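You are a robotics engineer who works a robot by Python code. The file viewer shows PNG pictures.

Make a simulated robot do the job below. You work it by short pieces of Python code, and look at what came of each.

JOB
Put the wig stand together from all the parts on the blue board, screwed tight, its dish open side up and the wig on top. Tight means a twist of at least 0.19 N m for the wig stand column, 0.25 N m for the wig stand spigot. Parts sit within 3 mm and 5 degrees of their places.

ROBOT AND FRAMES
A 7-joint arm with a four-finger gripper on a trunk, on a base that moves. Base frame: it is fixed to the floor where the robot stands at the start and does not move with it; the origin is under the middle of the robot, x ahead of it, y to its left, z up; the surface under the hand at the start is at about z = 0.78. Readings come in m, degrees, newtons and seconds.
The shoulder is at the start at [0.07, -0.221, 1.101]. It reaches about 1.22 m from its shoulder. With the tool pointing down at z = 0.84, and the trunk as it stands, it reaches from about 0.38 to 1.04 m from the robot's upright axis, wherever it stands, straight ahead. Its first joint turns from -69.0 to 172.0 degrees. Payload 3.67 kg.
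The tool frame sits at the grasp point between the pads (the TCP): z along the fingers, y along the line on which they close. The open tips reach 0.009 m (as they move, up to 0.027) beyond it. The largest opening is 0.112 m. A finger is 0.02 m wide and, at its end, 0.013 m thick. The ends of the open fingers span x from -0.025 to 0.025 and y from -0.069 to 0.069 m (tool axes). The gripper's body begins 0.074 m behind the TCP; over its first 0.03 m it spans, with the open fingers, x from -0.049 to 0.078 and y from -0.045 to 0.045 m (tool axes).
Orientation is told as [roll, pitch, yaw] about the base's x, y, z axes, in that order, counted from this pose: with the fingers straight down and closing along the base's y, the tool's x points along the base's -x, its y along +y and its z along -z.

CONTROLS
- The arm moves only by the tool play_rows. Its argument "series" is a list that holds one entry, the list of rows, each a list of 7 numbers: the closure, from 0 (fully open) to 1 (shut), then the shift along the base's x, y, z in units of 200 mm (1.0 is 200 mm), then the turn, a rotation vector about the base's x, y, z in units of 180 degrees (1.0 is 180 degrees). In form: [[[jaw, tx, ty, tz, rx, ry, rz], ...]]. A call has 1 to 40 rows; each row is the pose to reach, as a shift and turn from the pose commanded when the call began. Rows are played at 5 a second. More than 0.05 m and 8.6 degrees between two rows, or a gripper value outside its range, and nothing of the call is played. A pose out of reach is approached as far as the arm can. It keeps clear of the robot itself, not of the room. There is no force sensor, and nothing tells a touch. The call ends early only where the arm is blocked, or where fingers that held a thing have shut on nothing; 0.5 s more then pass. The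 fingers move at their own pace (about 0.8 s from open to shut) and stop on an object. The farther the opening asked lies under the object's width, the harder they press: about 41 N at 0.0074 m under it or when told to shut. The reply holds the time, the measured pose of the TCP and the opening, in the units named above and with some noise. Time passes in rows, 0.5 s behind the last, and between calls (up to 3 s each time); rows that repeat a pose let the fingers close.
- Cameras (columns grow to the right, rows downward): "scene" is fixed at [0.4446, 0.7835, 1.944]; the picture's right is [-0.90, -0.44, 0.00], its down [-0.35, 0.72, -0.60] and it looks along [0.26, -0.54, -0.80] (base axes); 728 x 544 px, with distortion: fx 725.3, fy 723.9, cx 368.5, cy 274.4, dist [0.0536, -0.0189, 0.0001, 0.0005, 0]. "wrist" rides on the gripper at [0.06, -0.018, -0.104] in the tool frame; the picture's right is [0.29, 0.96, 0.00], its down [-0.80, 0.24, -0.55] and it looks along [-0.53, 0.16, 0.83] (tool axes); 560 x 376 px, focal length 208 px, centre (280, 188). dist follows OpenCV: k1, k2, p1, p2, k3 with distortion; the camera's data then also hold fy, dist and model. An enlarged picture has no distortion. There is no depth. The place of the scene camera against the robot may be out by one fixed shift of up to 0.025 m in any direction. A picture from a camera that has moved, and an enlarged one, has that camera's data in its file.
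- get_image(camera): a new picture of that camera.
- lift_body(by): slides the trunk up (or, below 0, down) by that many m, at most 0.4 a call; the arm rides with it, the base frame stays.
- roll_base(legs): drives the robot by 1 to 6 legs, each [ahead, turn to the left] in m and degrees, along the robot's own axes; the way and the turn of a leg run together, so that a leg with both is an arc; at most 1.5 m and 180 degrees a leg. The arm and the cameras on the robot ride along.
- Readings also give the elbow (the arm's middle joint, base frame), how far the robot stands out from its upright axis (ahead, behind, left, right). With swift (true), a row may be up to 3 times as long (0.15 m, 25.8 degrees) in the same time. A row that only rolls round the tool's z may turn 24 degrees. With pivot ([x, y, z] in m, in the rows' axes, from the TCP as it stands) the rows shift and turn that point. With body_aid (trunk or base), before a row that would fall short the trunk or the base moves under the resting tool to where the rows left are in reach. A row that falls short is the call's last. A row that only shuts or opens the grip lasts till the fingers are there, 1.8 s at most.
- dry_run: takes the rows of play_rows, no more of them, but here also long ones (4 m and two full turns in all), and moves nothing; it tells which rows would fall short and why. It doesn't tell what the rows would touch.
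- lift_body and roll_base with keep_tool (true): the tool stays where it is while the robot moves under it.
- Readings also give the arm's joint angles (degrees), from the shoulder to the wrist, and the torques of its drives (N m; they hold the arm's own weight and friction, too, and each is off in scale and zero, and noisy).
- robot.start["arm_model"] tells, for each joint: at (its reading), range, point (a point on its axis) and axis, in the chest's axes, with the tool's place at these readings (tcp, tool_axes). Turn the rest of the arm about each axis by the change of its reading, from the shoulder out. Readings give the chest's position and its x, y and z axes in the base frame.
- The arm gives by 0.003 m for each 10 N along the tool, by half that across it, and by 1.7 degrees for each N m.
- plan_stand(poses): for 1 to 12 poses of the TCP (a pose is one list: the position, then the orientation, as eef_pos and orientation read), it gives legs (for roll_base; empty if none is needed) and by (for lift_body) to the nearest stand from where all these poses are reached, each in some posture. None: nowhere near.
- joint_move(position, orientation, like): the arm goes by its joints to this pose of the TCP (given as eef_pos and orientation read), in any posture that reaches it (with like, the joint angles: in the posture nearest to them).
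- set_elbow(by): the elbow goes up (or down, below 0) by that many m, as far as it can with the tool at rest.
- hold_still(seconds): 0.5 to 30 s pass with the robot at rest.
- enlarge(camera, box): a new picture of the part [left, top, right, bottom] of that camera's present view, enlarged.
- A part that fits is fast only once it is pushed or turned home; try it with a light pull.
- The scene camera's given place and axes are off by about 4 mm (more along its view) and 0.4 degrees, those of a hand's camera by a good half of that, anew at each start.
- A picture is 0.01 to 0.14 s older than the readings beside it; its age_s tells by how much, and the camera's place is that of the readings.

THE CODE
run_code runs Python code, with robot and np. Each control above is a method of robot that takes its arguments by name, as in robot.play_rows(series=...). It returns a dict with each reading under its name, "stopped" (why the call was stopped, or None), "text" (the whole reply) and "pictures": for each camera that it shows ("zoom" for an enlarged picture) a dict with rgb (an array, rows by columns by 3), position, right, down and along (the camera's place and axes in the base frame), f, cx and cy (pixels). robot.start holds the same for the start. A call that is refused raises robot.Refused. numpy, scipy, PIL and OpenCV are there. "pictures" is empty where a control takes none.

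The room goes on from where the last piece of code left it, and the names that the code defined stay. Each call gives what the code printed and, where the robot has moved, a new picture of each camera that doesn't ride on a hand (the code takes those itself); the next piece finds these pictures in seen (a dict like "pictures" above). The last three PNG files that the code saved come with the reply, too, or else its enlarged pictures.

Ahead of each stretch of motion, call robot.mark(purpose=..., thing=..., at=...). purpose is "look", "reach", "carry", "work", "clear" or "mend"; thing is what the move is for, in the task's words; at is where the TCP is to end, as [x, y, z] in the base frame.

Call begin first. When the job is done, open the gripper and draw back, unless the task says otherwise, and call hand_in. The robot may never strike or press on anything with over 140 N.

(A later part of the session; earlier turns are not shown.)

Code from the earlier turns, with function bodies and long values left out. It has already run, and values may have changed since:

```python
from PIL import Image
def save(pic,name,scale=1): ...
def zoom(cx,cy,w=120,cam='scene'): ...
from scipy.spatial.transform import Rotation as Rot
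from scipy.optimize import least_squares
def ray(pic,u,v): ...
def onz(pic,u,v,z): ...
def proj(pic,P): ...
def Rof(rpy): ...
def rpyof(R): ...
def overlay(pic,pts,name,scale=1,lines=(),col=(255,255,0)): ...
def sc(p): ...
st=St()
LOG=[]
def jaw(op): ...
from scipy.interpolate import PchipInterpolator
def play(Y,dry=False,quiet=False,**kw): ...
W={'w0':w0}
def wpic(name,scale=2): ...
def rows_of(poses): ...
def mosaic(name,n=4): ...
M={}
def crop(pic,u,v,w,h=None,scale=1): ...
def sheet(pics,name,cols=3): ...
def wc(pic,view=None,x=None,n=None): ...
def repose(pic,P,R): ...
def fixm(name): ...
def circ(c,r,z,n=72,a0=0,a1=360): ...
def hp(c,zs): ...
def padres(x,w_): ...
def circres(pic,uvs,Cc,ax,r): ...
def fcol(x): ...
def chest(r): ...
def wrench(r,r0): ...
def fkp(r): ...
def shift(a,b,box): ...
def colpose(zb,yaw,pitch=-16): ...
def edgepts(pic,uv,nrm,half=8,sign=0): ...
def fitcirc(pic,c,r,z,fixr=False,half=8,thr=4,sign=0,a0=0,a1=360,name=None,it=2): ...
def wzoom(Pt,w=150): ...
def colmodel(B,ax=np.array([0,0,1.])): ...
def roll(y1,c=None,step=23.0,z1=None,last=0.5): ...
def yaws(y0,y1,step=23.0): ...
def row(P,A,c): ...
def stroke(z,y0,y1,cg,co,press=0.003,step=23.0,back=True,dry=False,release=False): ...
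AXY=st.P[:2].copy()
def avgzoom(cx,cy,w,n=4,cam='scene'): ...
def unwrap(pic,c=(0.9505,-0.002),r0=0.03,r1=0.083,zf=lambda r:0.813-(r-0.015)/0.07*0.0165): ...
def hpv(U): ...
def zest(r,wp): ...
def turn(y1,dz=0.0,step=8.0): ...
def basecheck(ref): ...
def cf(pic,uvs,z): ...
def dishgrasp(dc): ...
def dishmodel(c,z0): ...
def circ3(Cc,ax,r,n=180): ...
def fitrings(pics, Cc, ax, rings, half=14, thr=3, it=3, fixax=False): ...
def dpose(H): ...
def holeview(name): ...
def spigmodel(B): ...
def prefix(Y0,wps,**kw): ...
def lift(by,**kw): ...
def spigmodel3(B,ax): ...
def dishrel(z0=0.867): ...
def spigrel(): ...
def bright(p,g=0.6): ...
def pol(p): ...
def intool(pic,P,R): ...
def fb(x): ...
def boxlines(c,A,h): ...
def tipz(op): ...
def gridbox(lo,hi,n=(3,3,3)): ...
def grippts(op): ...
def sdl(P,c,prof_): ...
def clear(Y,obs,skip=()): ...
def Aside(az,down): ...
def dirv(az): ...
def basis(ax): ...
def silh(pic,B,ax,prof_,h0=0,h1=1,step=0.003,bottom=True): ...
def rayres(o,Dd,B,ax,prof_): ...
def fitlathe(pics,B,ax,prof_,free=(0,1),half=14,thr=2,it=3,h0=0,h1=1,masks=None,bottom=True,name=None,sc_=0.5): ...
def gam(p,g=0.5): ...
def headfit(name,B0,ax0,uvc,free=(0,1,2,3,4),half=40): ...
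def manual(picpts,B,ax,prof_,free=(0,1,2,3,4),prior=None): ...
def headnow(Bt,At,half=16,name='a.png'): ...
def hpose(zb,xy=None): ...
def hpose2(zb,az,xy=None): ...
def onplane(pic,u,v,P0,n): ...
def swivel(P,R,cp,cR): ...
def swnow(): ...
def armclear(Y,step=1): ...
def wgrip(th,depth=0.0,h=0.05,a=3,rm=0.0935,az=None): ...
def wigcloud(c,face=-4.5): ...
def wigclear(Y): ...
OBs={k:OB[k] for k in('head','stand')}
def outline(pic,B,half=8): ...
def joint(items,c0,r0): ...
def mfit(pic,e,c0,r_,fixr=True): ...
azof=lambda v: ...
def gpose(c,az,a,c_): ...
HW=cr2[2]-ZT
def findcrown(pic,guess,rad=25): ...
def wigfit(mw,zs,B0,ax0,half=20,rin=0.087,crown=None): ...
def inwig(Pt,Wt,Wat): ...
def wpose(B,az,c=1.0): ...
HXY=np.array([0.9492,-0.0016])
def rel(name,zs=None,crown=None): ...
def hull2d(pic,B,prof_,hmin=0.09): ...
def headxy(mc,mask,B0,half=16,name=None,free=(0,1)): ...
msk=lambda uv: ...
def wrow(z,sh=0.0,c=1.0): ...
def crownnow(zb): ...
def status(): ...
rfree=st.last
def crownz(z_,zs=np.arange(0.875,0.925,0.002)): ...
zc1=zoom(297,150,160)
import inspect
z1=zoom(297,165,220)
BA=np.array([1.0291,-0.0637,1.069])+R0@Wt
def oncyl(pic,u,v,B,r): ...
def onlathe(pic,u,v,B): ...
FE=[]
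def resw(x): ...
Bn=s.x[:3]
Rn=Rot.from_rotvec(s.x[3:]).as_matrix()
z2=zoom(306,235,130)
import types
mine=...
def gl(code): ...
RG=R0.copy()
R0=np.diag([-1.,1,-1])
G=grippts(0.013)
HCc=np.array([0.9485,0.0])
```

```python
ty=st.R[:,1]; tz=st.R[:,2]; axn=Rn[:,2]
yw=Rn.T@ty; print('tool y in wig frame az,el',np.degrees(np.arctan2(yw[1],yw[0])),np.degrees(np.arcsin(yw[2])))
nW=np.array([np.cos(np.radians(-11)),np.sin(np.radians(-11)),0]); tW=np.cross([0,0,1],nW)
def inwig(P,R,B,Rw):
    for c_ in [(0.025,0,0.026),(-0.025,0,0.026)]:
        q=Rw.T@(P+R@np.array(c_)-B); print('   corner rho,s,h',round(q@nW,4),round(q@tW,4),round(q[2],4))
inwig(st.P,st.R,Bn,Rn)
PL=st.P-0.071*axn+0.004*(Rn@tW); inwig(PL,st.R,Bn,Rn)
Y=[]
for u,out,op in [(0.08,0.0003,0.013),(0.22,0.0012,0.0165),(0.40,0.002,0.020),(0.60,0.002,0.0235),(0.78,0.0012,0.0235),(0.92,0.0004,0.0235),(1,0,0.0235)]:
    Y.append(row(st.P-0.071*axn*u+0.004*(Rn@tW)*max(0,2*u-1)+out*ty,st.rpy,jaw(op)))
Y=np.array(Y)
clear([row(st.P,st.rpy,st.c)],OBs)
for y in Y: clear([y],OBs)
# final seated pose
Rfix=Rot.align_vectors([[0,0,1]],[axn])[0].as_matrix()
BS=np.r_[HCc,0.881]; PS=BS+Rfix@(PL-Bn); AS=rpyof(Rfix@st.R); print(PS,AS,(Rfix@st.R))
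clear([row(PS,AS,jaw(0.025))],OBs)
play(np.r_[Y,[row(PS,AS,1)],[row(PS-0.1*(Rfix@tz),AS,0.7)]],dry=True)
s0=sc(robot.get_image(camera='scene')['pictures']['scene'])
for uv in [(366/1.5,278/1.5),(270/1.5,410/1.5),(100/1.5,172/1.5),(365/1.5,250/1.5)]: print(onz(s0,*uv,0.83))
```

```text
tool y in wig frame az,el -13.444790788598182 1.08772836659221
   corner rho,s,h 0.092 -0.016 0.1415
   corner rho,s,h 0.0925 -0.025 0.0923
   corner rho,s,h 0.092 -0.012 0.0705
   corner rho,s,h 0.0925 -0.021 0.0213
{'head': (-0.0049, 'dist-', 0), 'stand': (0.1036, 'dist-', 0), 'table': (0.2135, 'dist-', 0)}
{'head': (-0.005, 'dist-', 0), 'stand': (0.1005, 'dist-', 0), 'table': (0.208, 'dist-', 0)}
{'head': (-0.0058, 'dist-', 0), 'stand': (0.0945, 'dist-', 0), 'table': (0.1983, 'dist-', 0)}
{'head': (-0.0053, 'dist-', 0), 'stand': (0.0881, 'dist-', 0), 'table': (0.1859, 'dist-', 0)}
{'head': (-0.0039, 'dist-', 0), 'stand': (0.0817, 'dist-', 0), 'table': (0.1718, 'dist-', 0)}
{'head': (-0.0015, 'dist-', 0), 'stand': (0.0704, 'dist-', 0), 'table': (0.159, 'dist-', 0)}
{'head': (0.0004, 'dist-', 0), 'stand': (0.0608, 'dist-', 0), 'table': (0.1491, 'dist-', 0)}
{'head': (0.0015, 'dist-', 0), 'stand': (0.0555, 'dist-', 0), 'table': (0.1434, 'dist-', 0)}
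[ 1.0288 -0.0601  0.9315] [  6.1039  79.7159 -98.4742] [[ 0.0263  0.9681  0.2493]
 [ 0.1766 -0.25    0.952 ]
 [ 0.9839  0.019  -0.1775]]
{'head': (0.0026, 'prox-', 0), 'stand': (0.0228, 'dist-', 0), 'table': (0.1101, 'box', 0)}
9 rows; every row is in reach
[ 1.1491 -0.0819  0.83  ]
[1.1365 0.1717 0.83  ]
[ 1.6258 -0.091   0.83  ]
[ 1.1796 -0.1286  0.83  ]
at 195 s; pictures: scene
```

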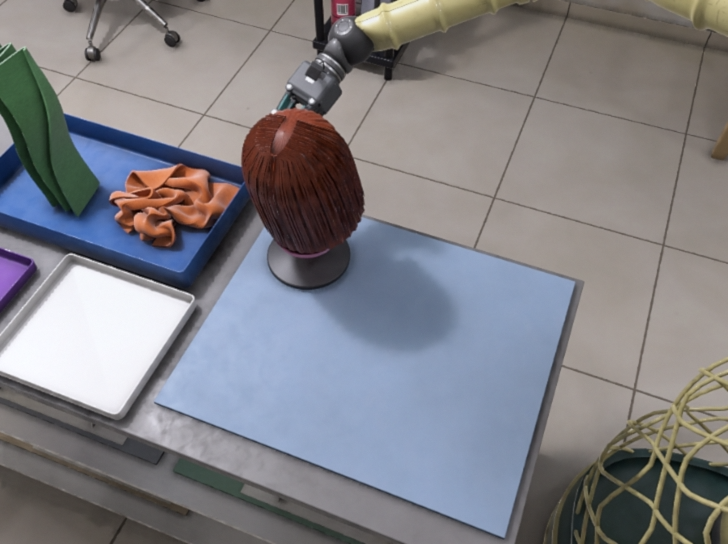

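```python
Pst=st.P.copy(); Y=[]
for u,out,op in [(0.07,0.0006,0.013),(0.20,0.0016,0.0165),(0.38,0.002,0.0165),(0.58,0.0015,0.020),(0.77,0.0008,0.020),(0.92,0.0,0.020),(1,-0.0005,0.020)]:
    Y.append(row(Pst-0.078*axn*u+0.004*(Rn@tW)*max(0,2*u-1)+out*ty,st.rpy,jaw(op)))
Y=np.array(Y)
for y in Y: clear([y],OBs)
sB=zoom(306,245,122)
robot.mark(purpose='mend',thing='wig',at=[float(a) for a in Y[-1,:3]])
r=play(Y)
print(wrench(st.last,rfree))
z3=zoom(297,165,220); sC=zoom(306,245,122); print('stand',shift(sB,sC,(120,290,200,400))[0],shift(sB,sC,(560,290,650,420))[0])
sheet([z1,z3,sB,sC],'n09.png',2); wpic('w43')
```

```text
{'head': (-0.0047, 'dist-', 0), 'stand': (0.1008, 'dist-', 0), 'table': (0.2083, 'dist-', 0)}
{'head': (-0.0054, 'dist-', 0), 'stand': (0.0948, 'dist-', 0), 'table': (0.1984, 'dist-', 0)}
{'head': (-0.0034, 'dist-', 0), 'stand': (0.0891, 'dist-', 0), 'table': (0.1848, 'dist-', 0)}
{'head': (-0.002, 'dist-', 0), 'stand': (0.0807, 'dist-', 0), 'table': (0.1694, 'dist-', 0)}
{'head': (0.0012, 'dist-', 0), 'stand': (0.0667, 'dist-', 0), 'table': (0.1546, 'dist-', 0)}
{'head': (0.0035, 'dist-', 0), 'stand': (0.0558, 'dist-', 0), 'table': (0.1429, 'dist-', 0)}
{'head': (0.0054, 'dist-', 0), 'stand': (0.0501, 'dist-', 0), 'table': (0.1367, 'dist-', 0)}
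t 197.5 pos [1.0402, -0.0838, 1.0147] ori [0.5, 69.3, -104.1] open 0.0204 stop stopped in row 7: the arm was blocked; the commanded pose is now the measured one
  q [80.5, 43.3, 73.9, 57.1, -0.8, -46.0, 77.8] tau [47.47, 6.18, 11.61, -3.2, -0.34, 0.11, -0.08] elbow [0.5713, -0.4421, 1.2758] chest [0.0005, -0.0005, 1.3499]
!!! check 0.05630153201807833 4.6294346497295615 clock: 197.5
eef_pos: [1.0402, -0.0838, 1.0147]
orientation: [0.5, 69.3, -104.1]
opening: 0.0204
joint angles: [80.5, 43.3, 73.9, 57.1, -0.8, -46.0, 77.8]
joint torques: [47.47, 6.18, 11.61, -3.2, -0.34, 0.11, -0.08]
elbow: [0.5713, -0.4421, 1.2758]
joints allow a turn about the tool's z of: [110.0, -270.0]
trunk travel left (down, up): [-0.799, 0.041]
robot x, y, heading: [-0.0008, 0.0011, 12.3]
stands out: [1.034, 0.28, 0.3, 0.64]
chest position: [0.0005, -0.0005, 1.3499]
chest axes: [[0.9778, 0.2095, 0.0004], [-0.2095, 0.9778, 0.0004], [-0.0003, -0.0005, 1.0]]
stopped in row 7: the arm was blocked; the commanded pose is now the measured one
Traceback (most recent call last):
  File "code108", line 8, in <module>
    r=play(Y)
  File "code8", line 61, in play
    print('!!! check',err,ea,r['text']); raise RuntimeError('stopped/short')
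                                         ^^^^^^^^^^^^^^^^^^^^^^^^^^^^^^^^^^^
RuntimeError: stopped/short
at 197 s; pictures: scene, 724_zoom.png
```

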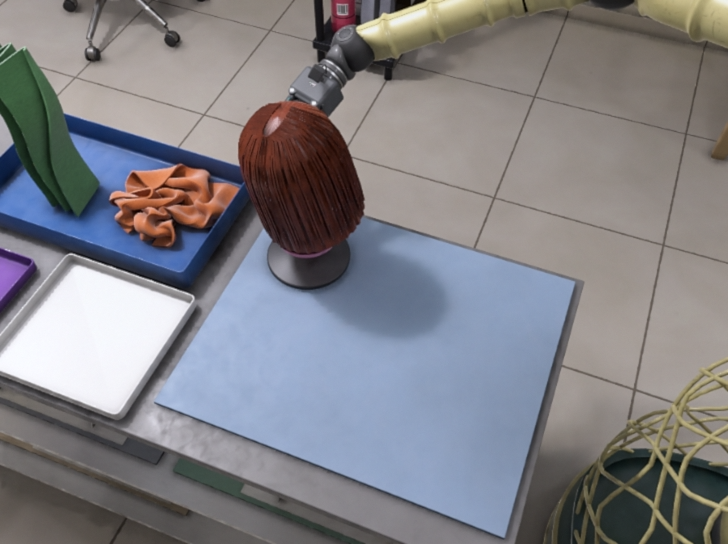

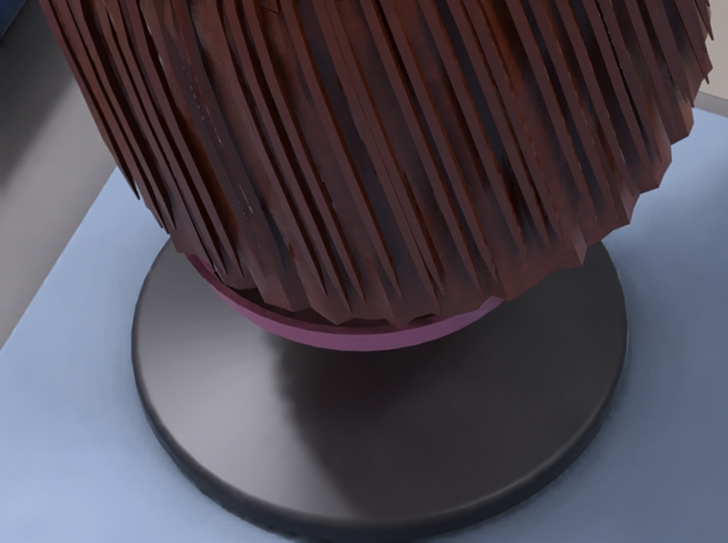

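```python
rb=st.last; st.P=np.array(rb['eef_pos']); st.rpy=np.array(rb['orientation']); st.R=Rof(st.rpy)
print(rfree['joint torques'],LOG[-2][3]['joint torques'],rb['joint torques'],wrench(rb,LOG[-2][3]))
print(LOG[-2][3]['elbow'],rb['elbow'],st.R)
z3=zoom(297,165,220); sC=zoom(306,245,122); print('stand',shift(sB,sC,(120,290,200,400))[0],shift(sB,sC,(560,290,650,420))[0])
sheet([z1,z3,sB,sC],'n09.png',2); wpic('w43')
s_=robot.get_image(camera='scene')['pictures']['scene']; save(s_,'n10.png',1.5)
```

```text
[53.84, 2.71, 17.88, -2.83, 1.22, 0.16, 0.32] [51.33, 2.94, 16.34, -1.91, 1.04, -0.03, 0.25] [47.47, 6.18, 11.61, -3.2, -0.34, 0.11, -0.08] (array([2.1, 4.3, 5.9]), array([-3.86,  3.24, -4.73, -1.29, -1.38,  0.14, -0.33]))
[0.5701, -0.4503, 1.3002] [0.5713, -0.4421, 1.2758] [[ 0.0861  0.9678  0.2363]
 [ 0.3428 -0.2515  0.9051]
 [ 0.9354  0.0031 -0.3535]]
stand [0.0764 0.1009] [0.0155 0.1743]
at 198 s; pictures: n09.png, w43.png, n10.png
```

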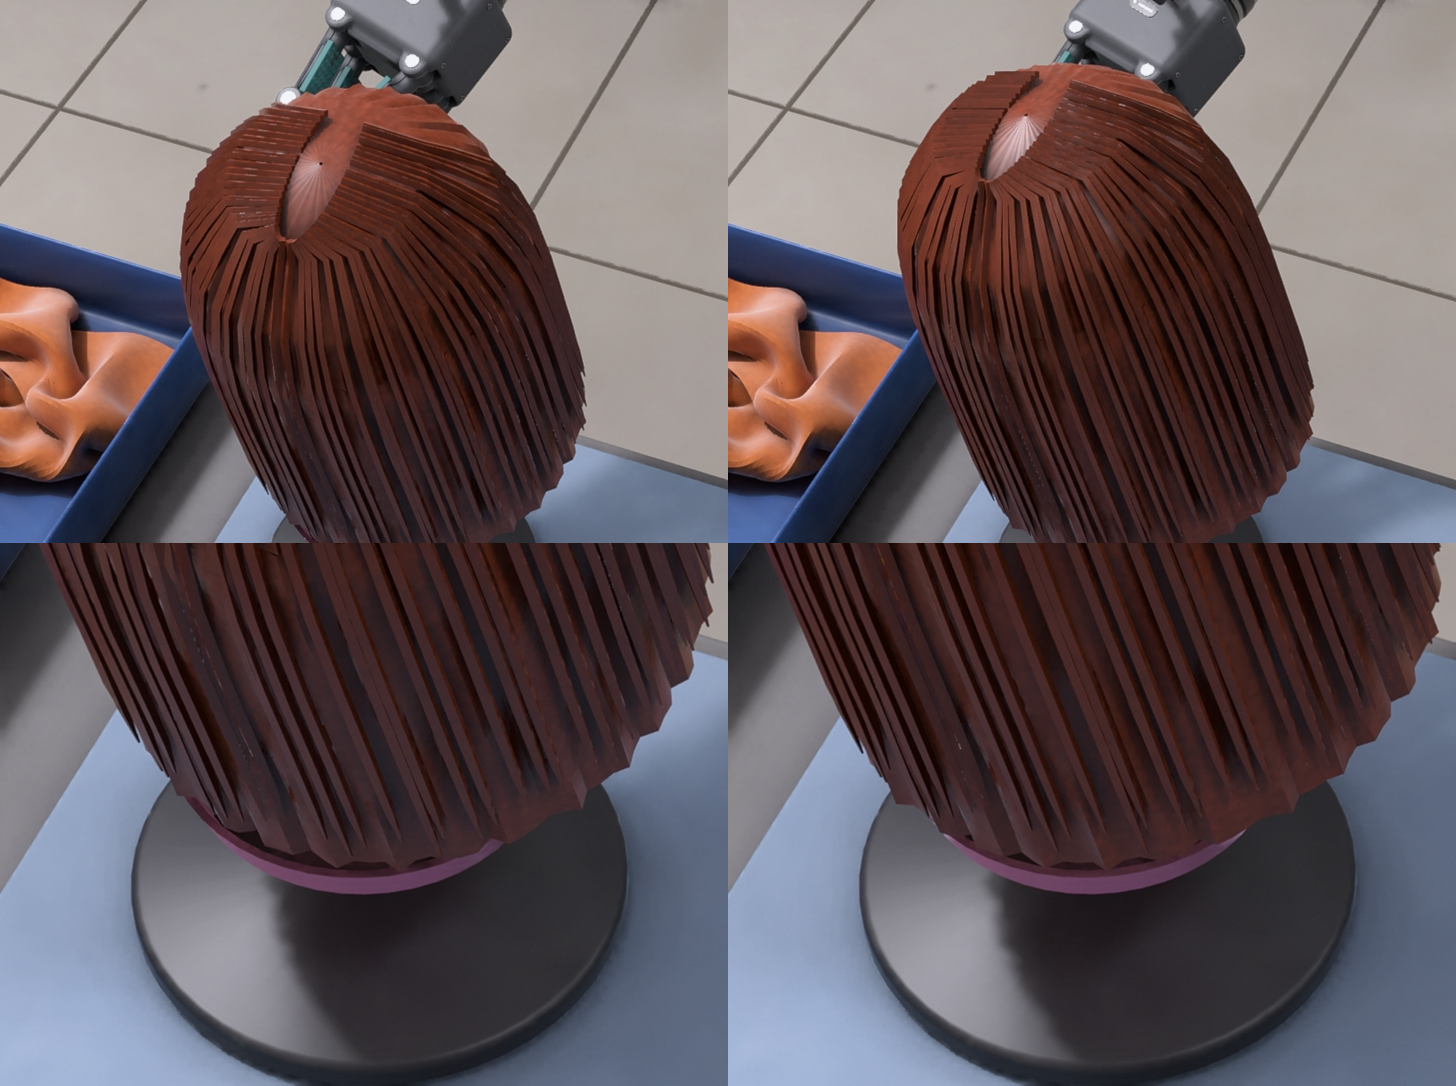

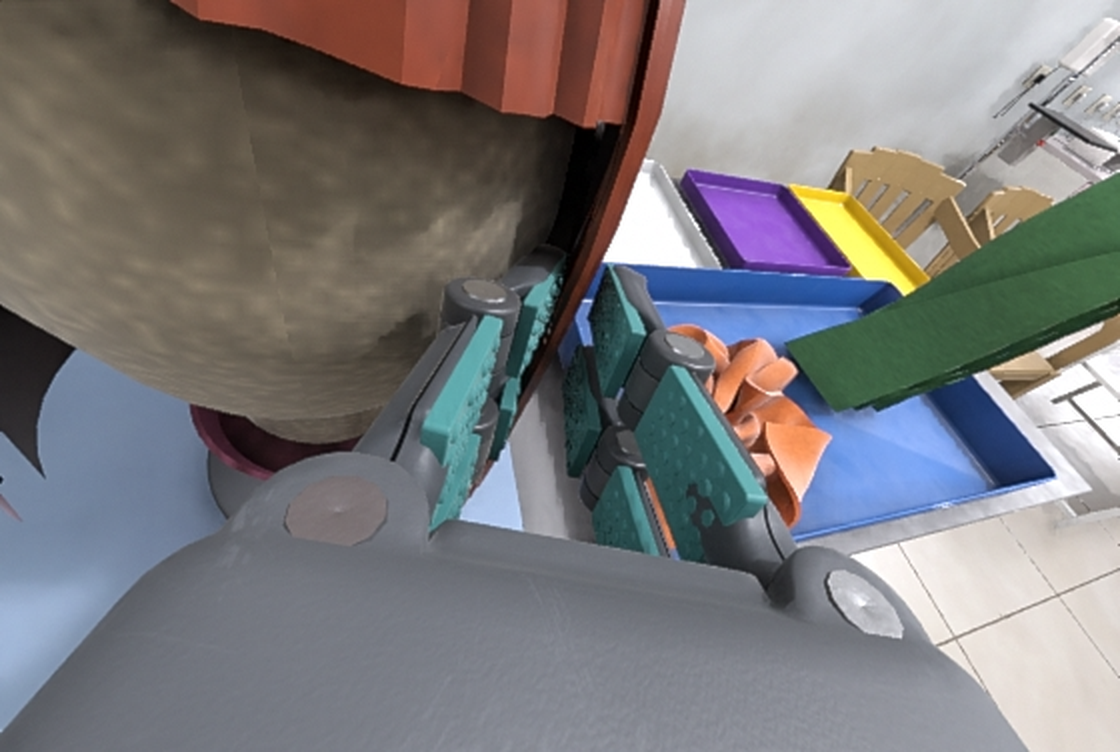

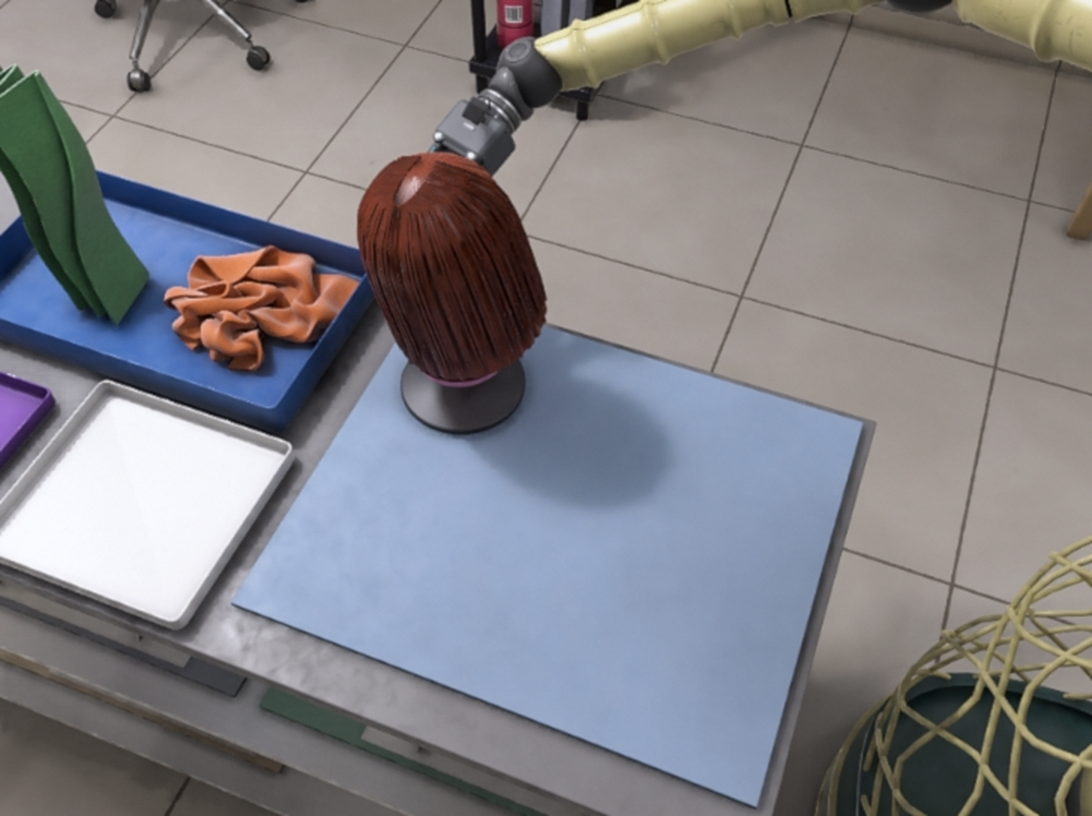

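```python
m=mosaic('m43'); print(fixm('m43'))
def silh(pic,base,prof,Rw=np.eye(3)):
    return [np.array([base+Rw@p for p in circ(np.zeros(2),r_,h_,80,0,360)]) for r_,h_ in prof if r_>0]
hb=np.r_[HXY,0.8803]
for nm,fn in (('m42','n11.png'),('m43','n12.png')):
    mm=wc(M[nm]); L=silh(mm,hb,OBs['head'][1][[1,2,4,6,8,9,10,11,12,13,14]])+[circ(np.array(AXY),0.066,0.879,80,0,360),circ(np.array(AXY),0.0857,0.795,80,0,360)]
    overlay(crop(gam(mm) if isinstance(gam(mm),dict) else mm,700,600,1400,1200),[],fn,0.9,lines=L)
```

```text
mosaic m43 10.0 s [0. 0. 0.] (829.9, 1120.0, 752.0) (829.9, 1120.0, 752.0)
(array([ 1.0403, -0.0833,  1.0146]), array([   0.6843,   69.2202, -103.9423]))
at 198 s; pictures: n11.png, n12.png
```

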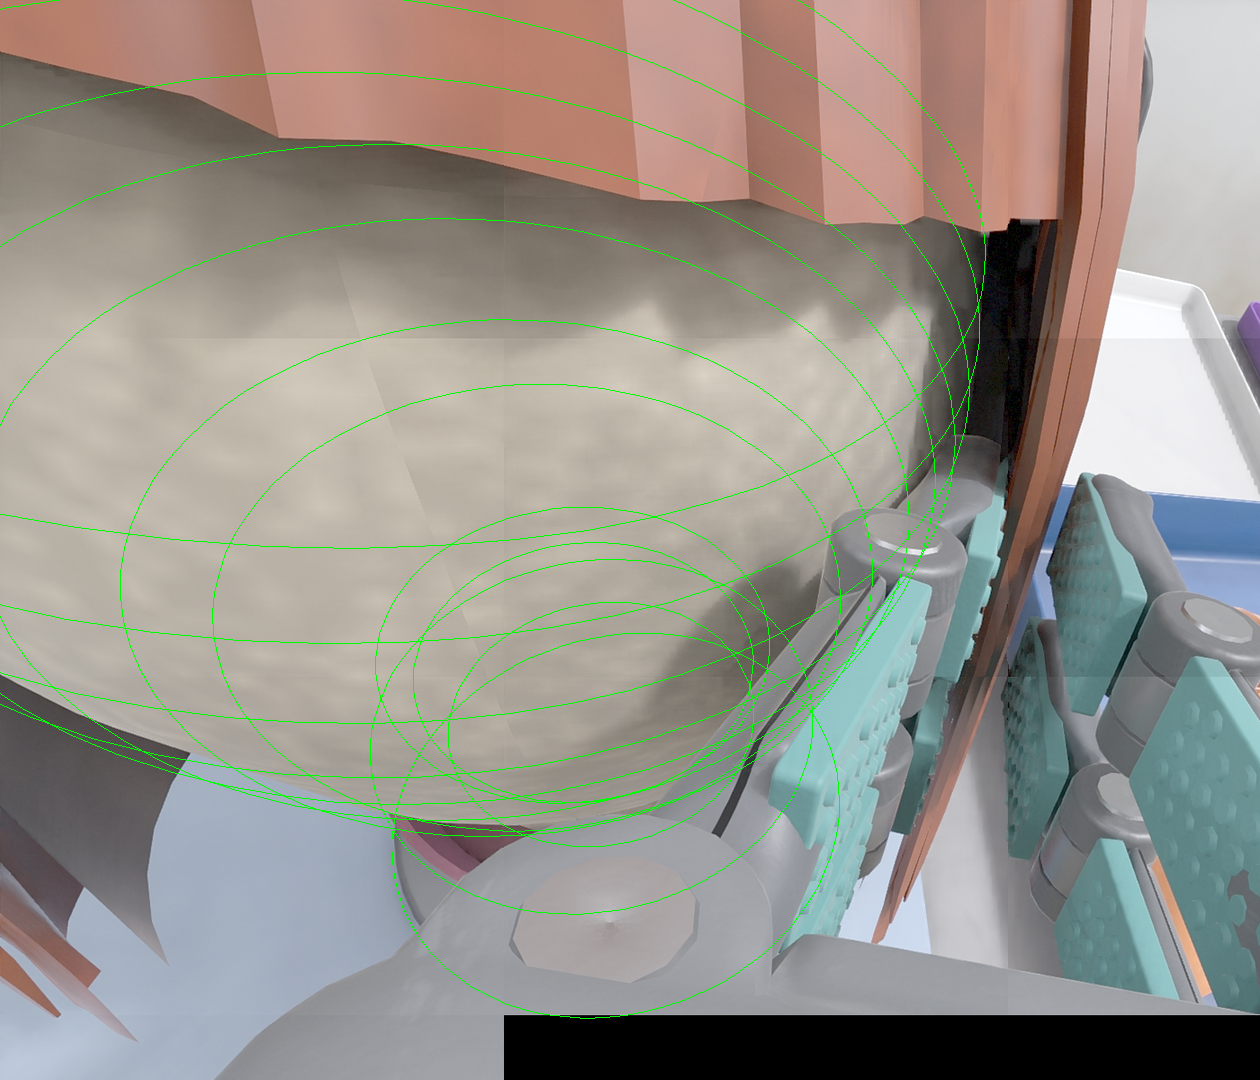

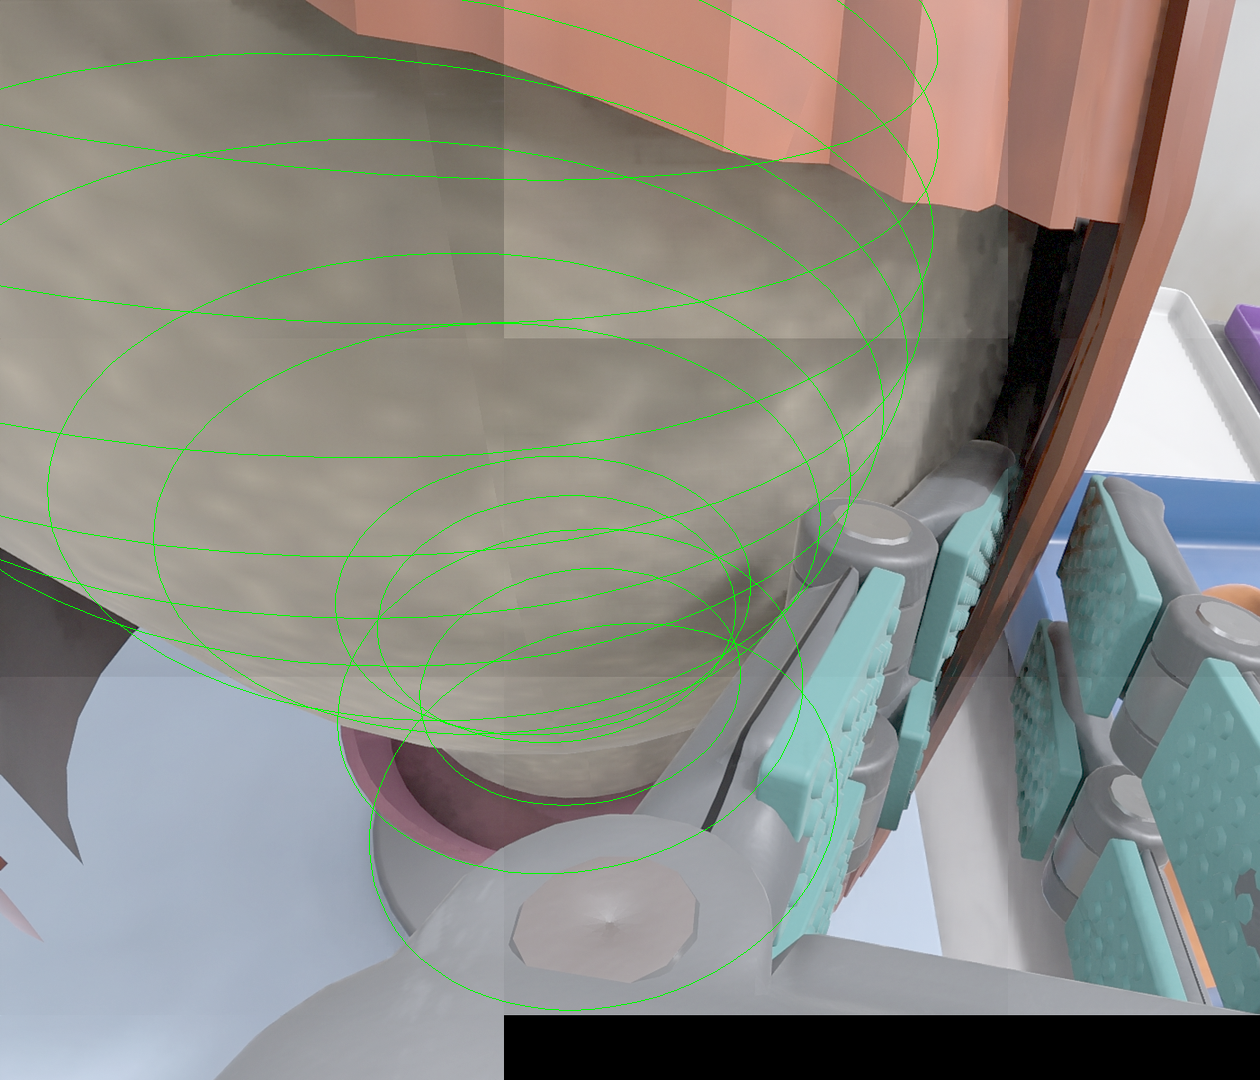

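```python
HP=OBs['head'][1]
HPs=PchipInterpolator(HP[1:,1],HP[1:,0]); _h=np.linspace(0.0,0.242,122); HPf=np.r_[[[0,0]],np.c_[HPs(_h),_h]]
def raydist(pic,uv,base,Rw,hmin=0.045):
    o,d=ray(pic,*uv); o=Rw.T@(o-base); d=Rw.T@d; t=np.linspace(0.03,0.5,1500); Q=o+t[:,None]*d
    ok=(Q[:,2]>hmin)&(Q[:,2]<0.235); Q=Q[ok]
    return ((np.hypot(Q[:,0],Q[:,1])-HPs(Q[:,2]))/np.sqrt(1+HPs(Q[:,2],1)**2)).min()
def headfit(pic,sil,neck,wp=1.0):
    def f(x):
        base=hb+x[:3]*1e-3; Rw=Rot.from_rotvec(np.radians([x[3],x[4],0])).as_matrix(); out=[raydist(pic,uv,base,Rw)*1e3 for uv in sil]
        for uv in neck:
            o,d=ray(pic,*uv); t=(base-o)@Rw[:,2]/(d@Rw[:,2]); out.append((np.linalg.norm(o+t*d-base)-0.0455)*1e3)
        return np.r_[out,x[:3]*wp]
    s=least_squares(f,np.zeros(5),diff_step=None,x_scale=1.0); print('head d mm',s.x[:3].round(1),'rot',s.x[3:].round(2),s.fun.round(1)); return hb+s.x[:3]*1e-3,Rot.from_rotvec(np.radians([s.x[3],s.x[4],0])).as_matrix()
S43=np.array([(1,548),(70,590),(138,627),(240,682),(340,725),(440,748),(540,752),(640,740),(685,728),(1040,232),(1033,270),(1020,330),(1005,390),(990,420)])/0.9
N43=np.array([(445,755),(480,780),(520,793),(565,797),(610,793),(650,783)])/0.9
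S42=np.array([(1,675),(100,720),(190,752),(300,790),(390,814),(480,826),(530,826),(985,240),(980,300),(968,370),(955,420)])/0.9
H42=headfit(wc(M['m42']),S42,[]); H43=headfit(wc(M['m43']),S43,N43,0.5)
save(gam(crop(M['m43'],1120,520,500,700,1.6)),'n13.png'); save(gam(crop(M['m42'],1120,520,500,700,1.6)),'n14.png')
zc2=zoom(297,150,160); sheet([zc1,zc2],'n15.png',2)
```

```text
head d mm [-0.  -0.1 -0.2] rot [-1.35 -0.09] [-0.1 -0.1 -0.3 -0.3 -0.1  0.5  0.8  0.6  0.4 -0.3 -1.1 -0.  -0.1 -0.2]
head d mm [-1.3  2.2  2. ] rot [3.62 6.43] [ 0.   0.1  0.  -0.1  0.3  0.4 -0.4 -0.5 -0.3 -0.5 -0.3  0.1  0.9  0.3  0.1  0.4 -0.  -0.5 -0.6  0.1 -0.7  1.1  1. ]
at 198 s; pictures: n13.png, n14.png, n15.png
```

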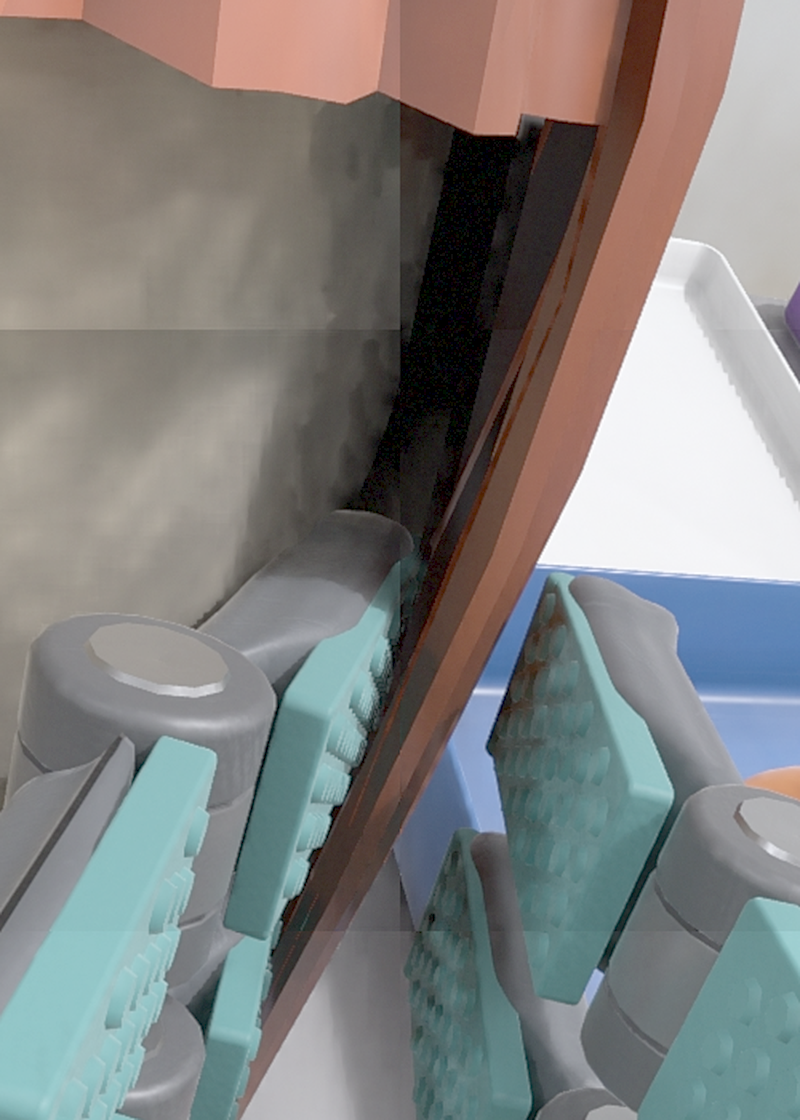

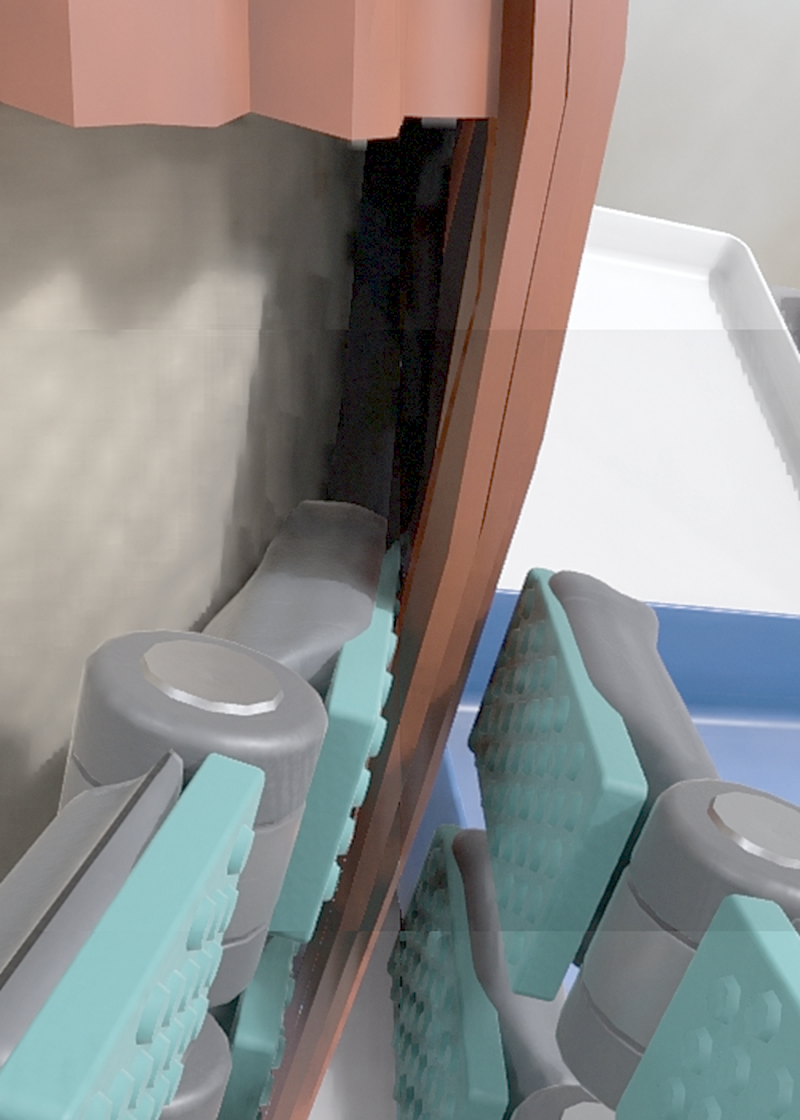

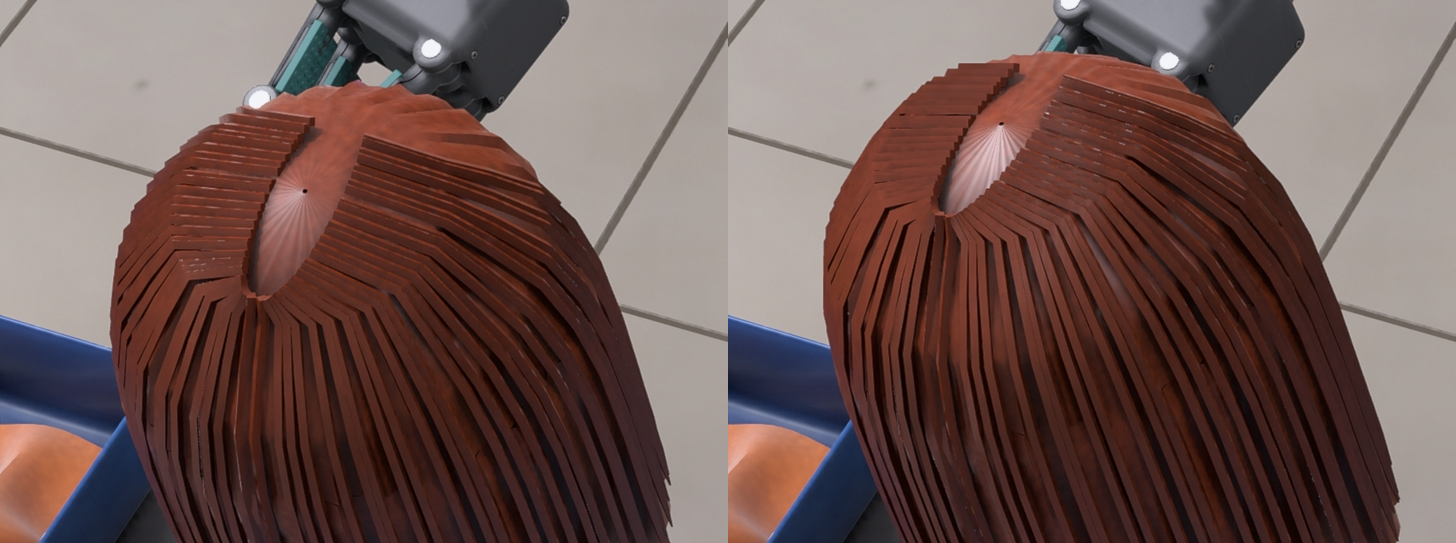

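```python
def wigpnp(wp_,sp_,obs,x0):
    def f(x):
        Rw=Rot.from_rotvec(x[3:]).as_matrix(); out=[]
        for (P,k,_),uv in zip(FE,obs):
            if uv is None: continue
            Q=x[:3]+Rw@P
            out+=list((proj(wp_,Q)-np.array(uv)/2) if k=='w' else (proj(sp_,Q+[0.0015,-0.0025,0])-uv)*0.5)
        return np.array(out)
    s=least_squares(f,x0); Rw=Rot.from_rotvec(s.x[3:]).as_matrix(); B=s.x[:3]
    print('wig B',B,'rot',np.degrees(s.x[3:]).round(1),'axis',Rw[:,2],'c14',B+0.14*Rw[:,2],'crown',B+HW*Rw[:,2],'\n',s.fun.round(1)); return B,Rw
B3,R3=wigpnp(wc(repose(W['w43'],st.P-[0.0005,-0.001,0.0005],st.R)),sc(zc2),[(45,478),(22,520),None,(199,20),(403,84),(502,112),(585,127),(273,123.5),(213,212),(336,75),(290,65)],np.r_[Bn,0,0,0])
for (Hb,Hr),(B_,R_) in ((H42,(Bn,Rn)),(H43,(B3,R3))):
    print('head c.138 in wig frame',R_.T@(Hb+0.138*Hr[:,2]-B_),'head axis in wig frame',R_.T@Hr[:,2])
inwig(st.P,st.R,B3,R3)
print(list(M.keys())[::2])
import glob,os
print(sorted(glob.glob('*.png'),key=os.path.getmtime)[-140:])
```

```text
wig B [ 0.9444 -0.0281  0.9007] rot [-7.1  9.5 -5.1] axis [0.1701 0.1148 0.9787] c14 [ 0.9683 -0.012   1.0377] crown [0.9868 0.0005 1.1444] 
 [ 1.2 -0.2 -1.4 -0.3  0.9  0.2 -0.5 -1.4 -0.6  0.2  0.9  1.1 -2.8  0.6  1.2  0.6  2.3 -0.4  2.  -0.7]
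head c.138 in wig frame [-0.0032  0.0046  0.1174] head axis in wig frame [-0.0325 -0.2245  0.9739]
head c.138 in wig frame [-0.0023  0.0059  0.1214] head axis in wig frame [-0.0416 -0.1821  0.9824]
   corner rho,s,h 0.0887 -0.0151 0.1404
   corner rho,s,h 0.0956 -0.0252 0.0919
['m2', 'm3_raw', 'm4_raw', 'm5_raw', 'm6_raw', 'm7_raw', 'm10_raw', 'm16_raw', 'm18_raw', 'm19_raw', 'm20_raw', 'm22_raw', 'm23_raw', 'm26', 'm27', 'm28', 'm29', 'm30', 'm31', 'm33', 'm36', 'm37', 'm42', 'm43']
['w0.png', 'z0.png', 'col.png', 'spig.png', 'base.png', 'dish.png', 'head.png', 'wig.png', 'w_base.png', 'w_wig.png', 'grip.png', 'crown.png', 'w_crown.png', 'w_head.png', 'o.png', 'rb.png', 'w1.png', 'w2.png', 'w3.png', 'w4.png', 'w6.png', 'w8.png', 'w9.png', 'w10.png', 'w11.png', 'w16.png', 'w19.png', 'w20.png', 'd.png', 'w22.png', 's.png', 'c.png', 'w23.png', 'w25.png', 'b.png', 'a.png', 'hf1.png', 'hf2.png', 'hf3.png', 'ha.png', 'w27.png', 'n.png', 'hf5.png', 'w26.png', 'wig3.png', 'w28.png', 'hb.png', 'hf6.png', 'hs.png', 'j.png', 'k.png', 'w29.png', 'c29.png', 'c30.png', 'c31.png', 'zz.png', 'w32.png', 'zC.png', 'zF.png', 'w33.png', 'o33.png', 'oF.png', 'w35.png', 'w36.png', 'zG.png', 'm36_f.png', 'cr.png', 'hx.png', 'w37.png', 'w38.png', 'ss.png', 'w39.png', 'w40.png', 'zc.png', 'w41.png', 'n01.png', 'n02.png', 'n03.png', 'n04.png', 'n05.png', 'n06.png', 'n07.png', 'n08.png', 'n09.png', 'w43.png', 'n10.png', 'n11.png', 'n12.png', 'n13.png', 'n14.png', 'n15.png']
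at 198 s; pictures: none, as the robot has not moved
```

```python
def ld(n,sz=None):
    im=Image.open(n).convert('RGB'); 
    if sz: im.thumbnail(sz)
    return {'rgb':np.array(im)}
sheet([ld(n,(728,544)) for n in ['spig.png','head.png','w22.png','w23.png','w25.png','w26.png']],'n16.png',2)
sheet([ld(n,(728,544)) for n in ['w27.png','w28.png','n.png','hs.png','wig3.png','w29.png']],'n17.png',2)
```

```text
at 198 s; pictures: n16.png, n17.png
```

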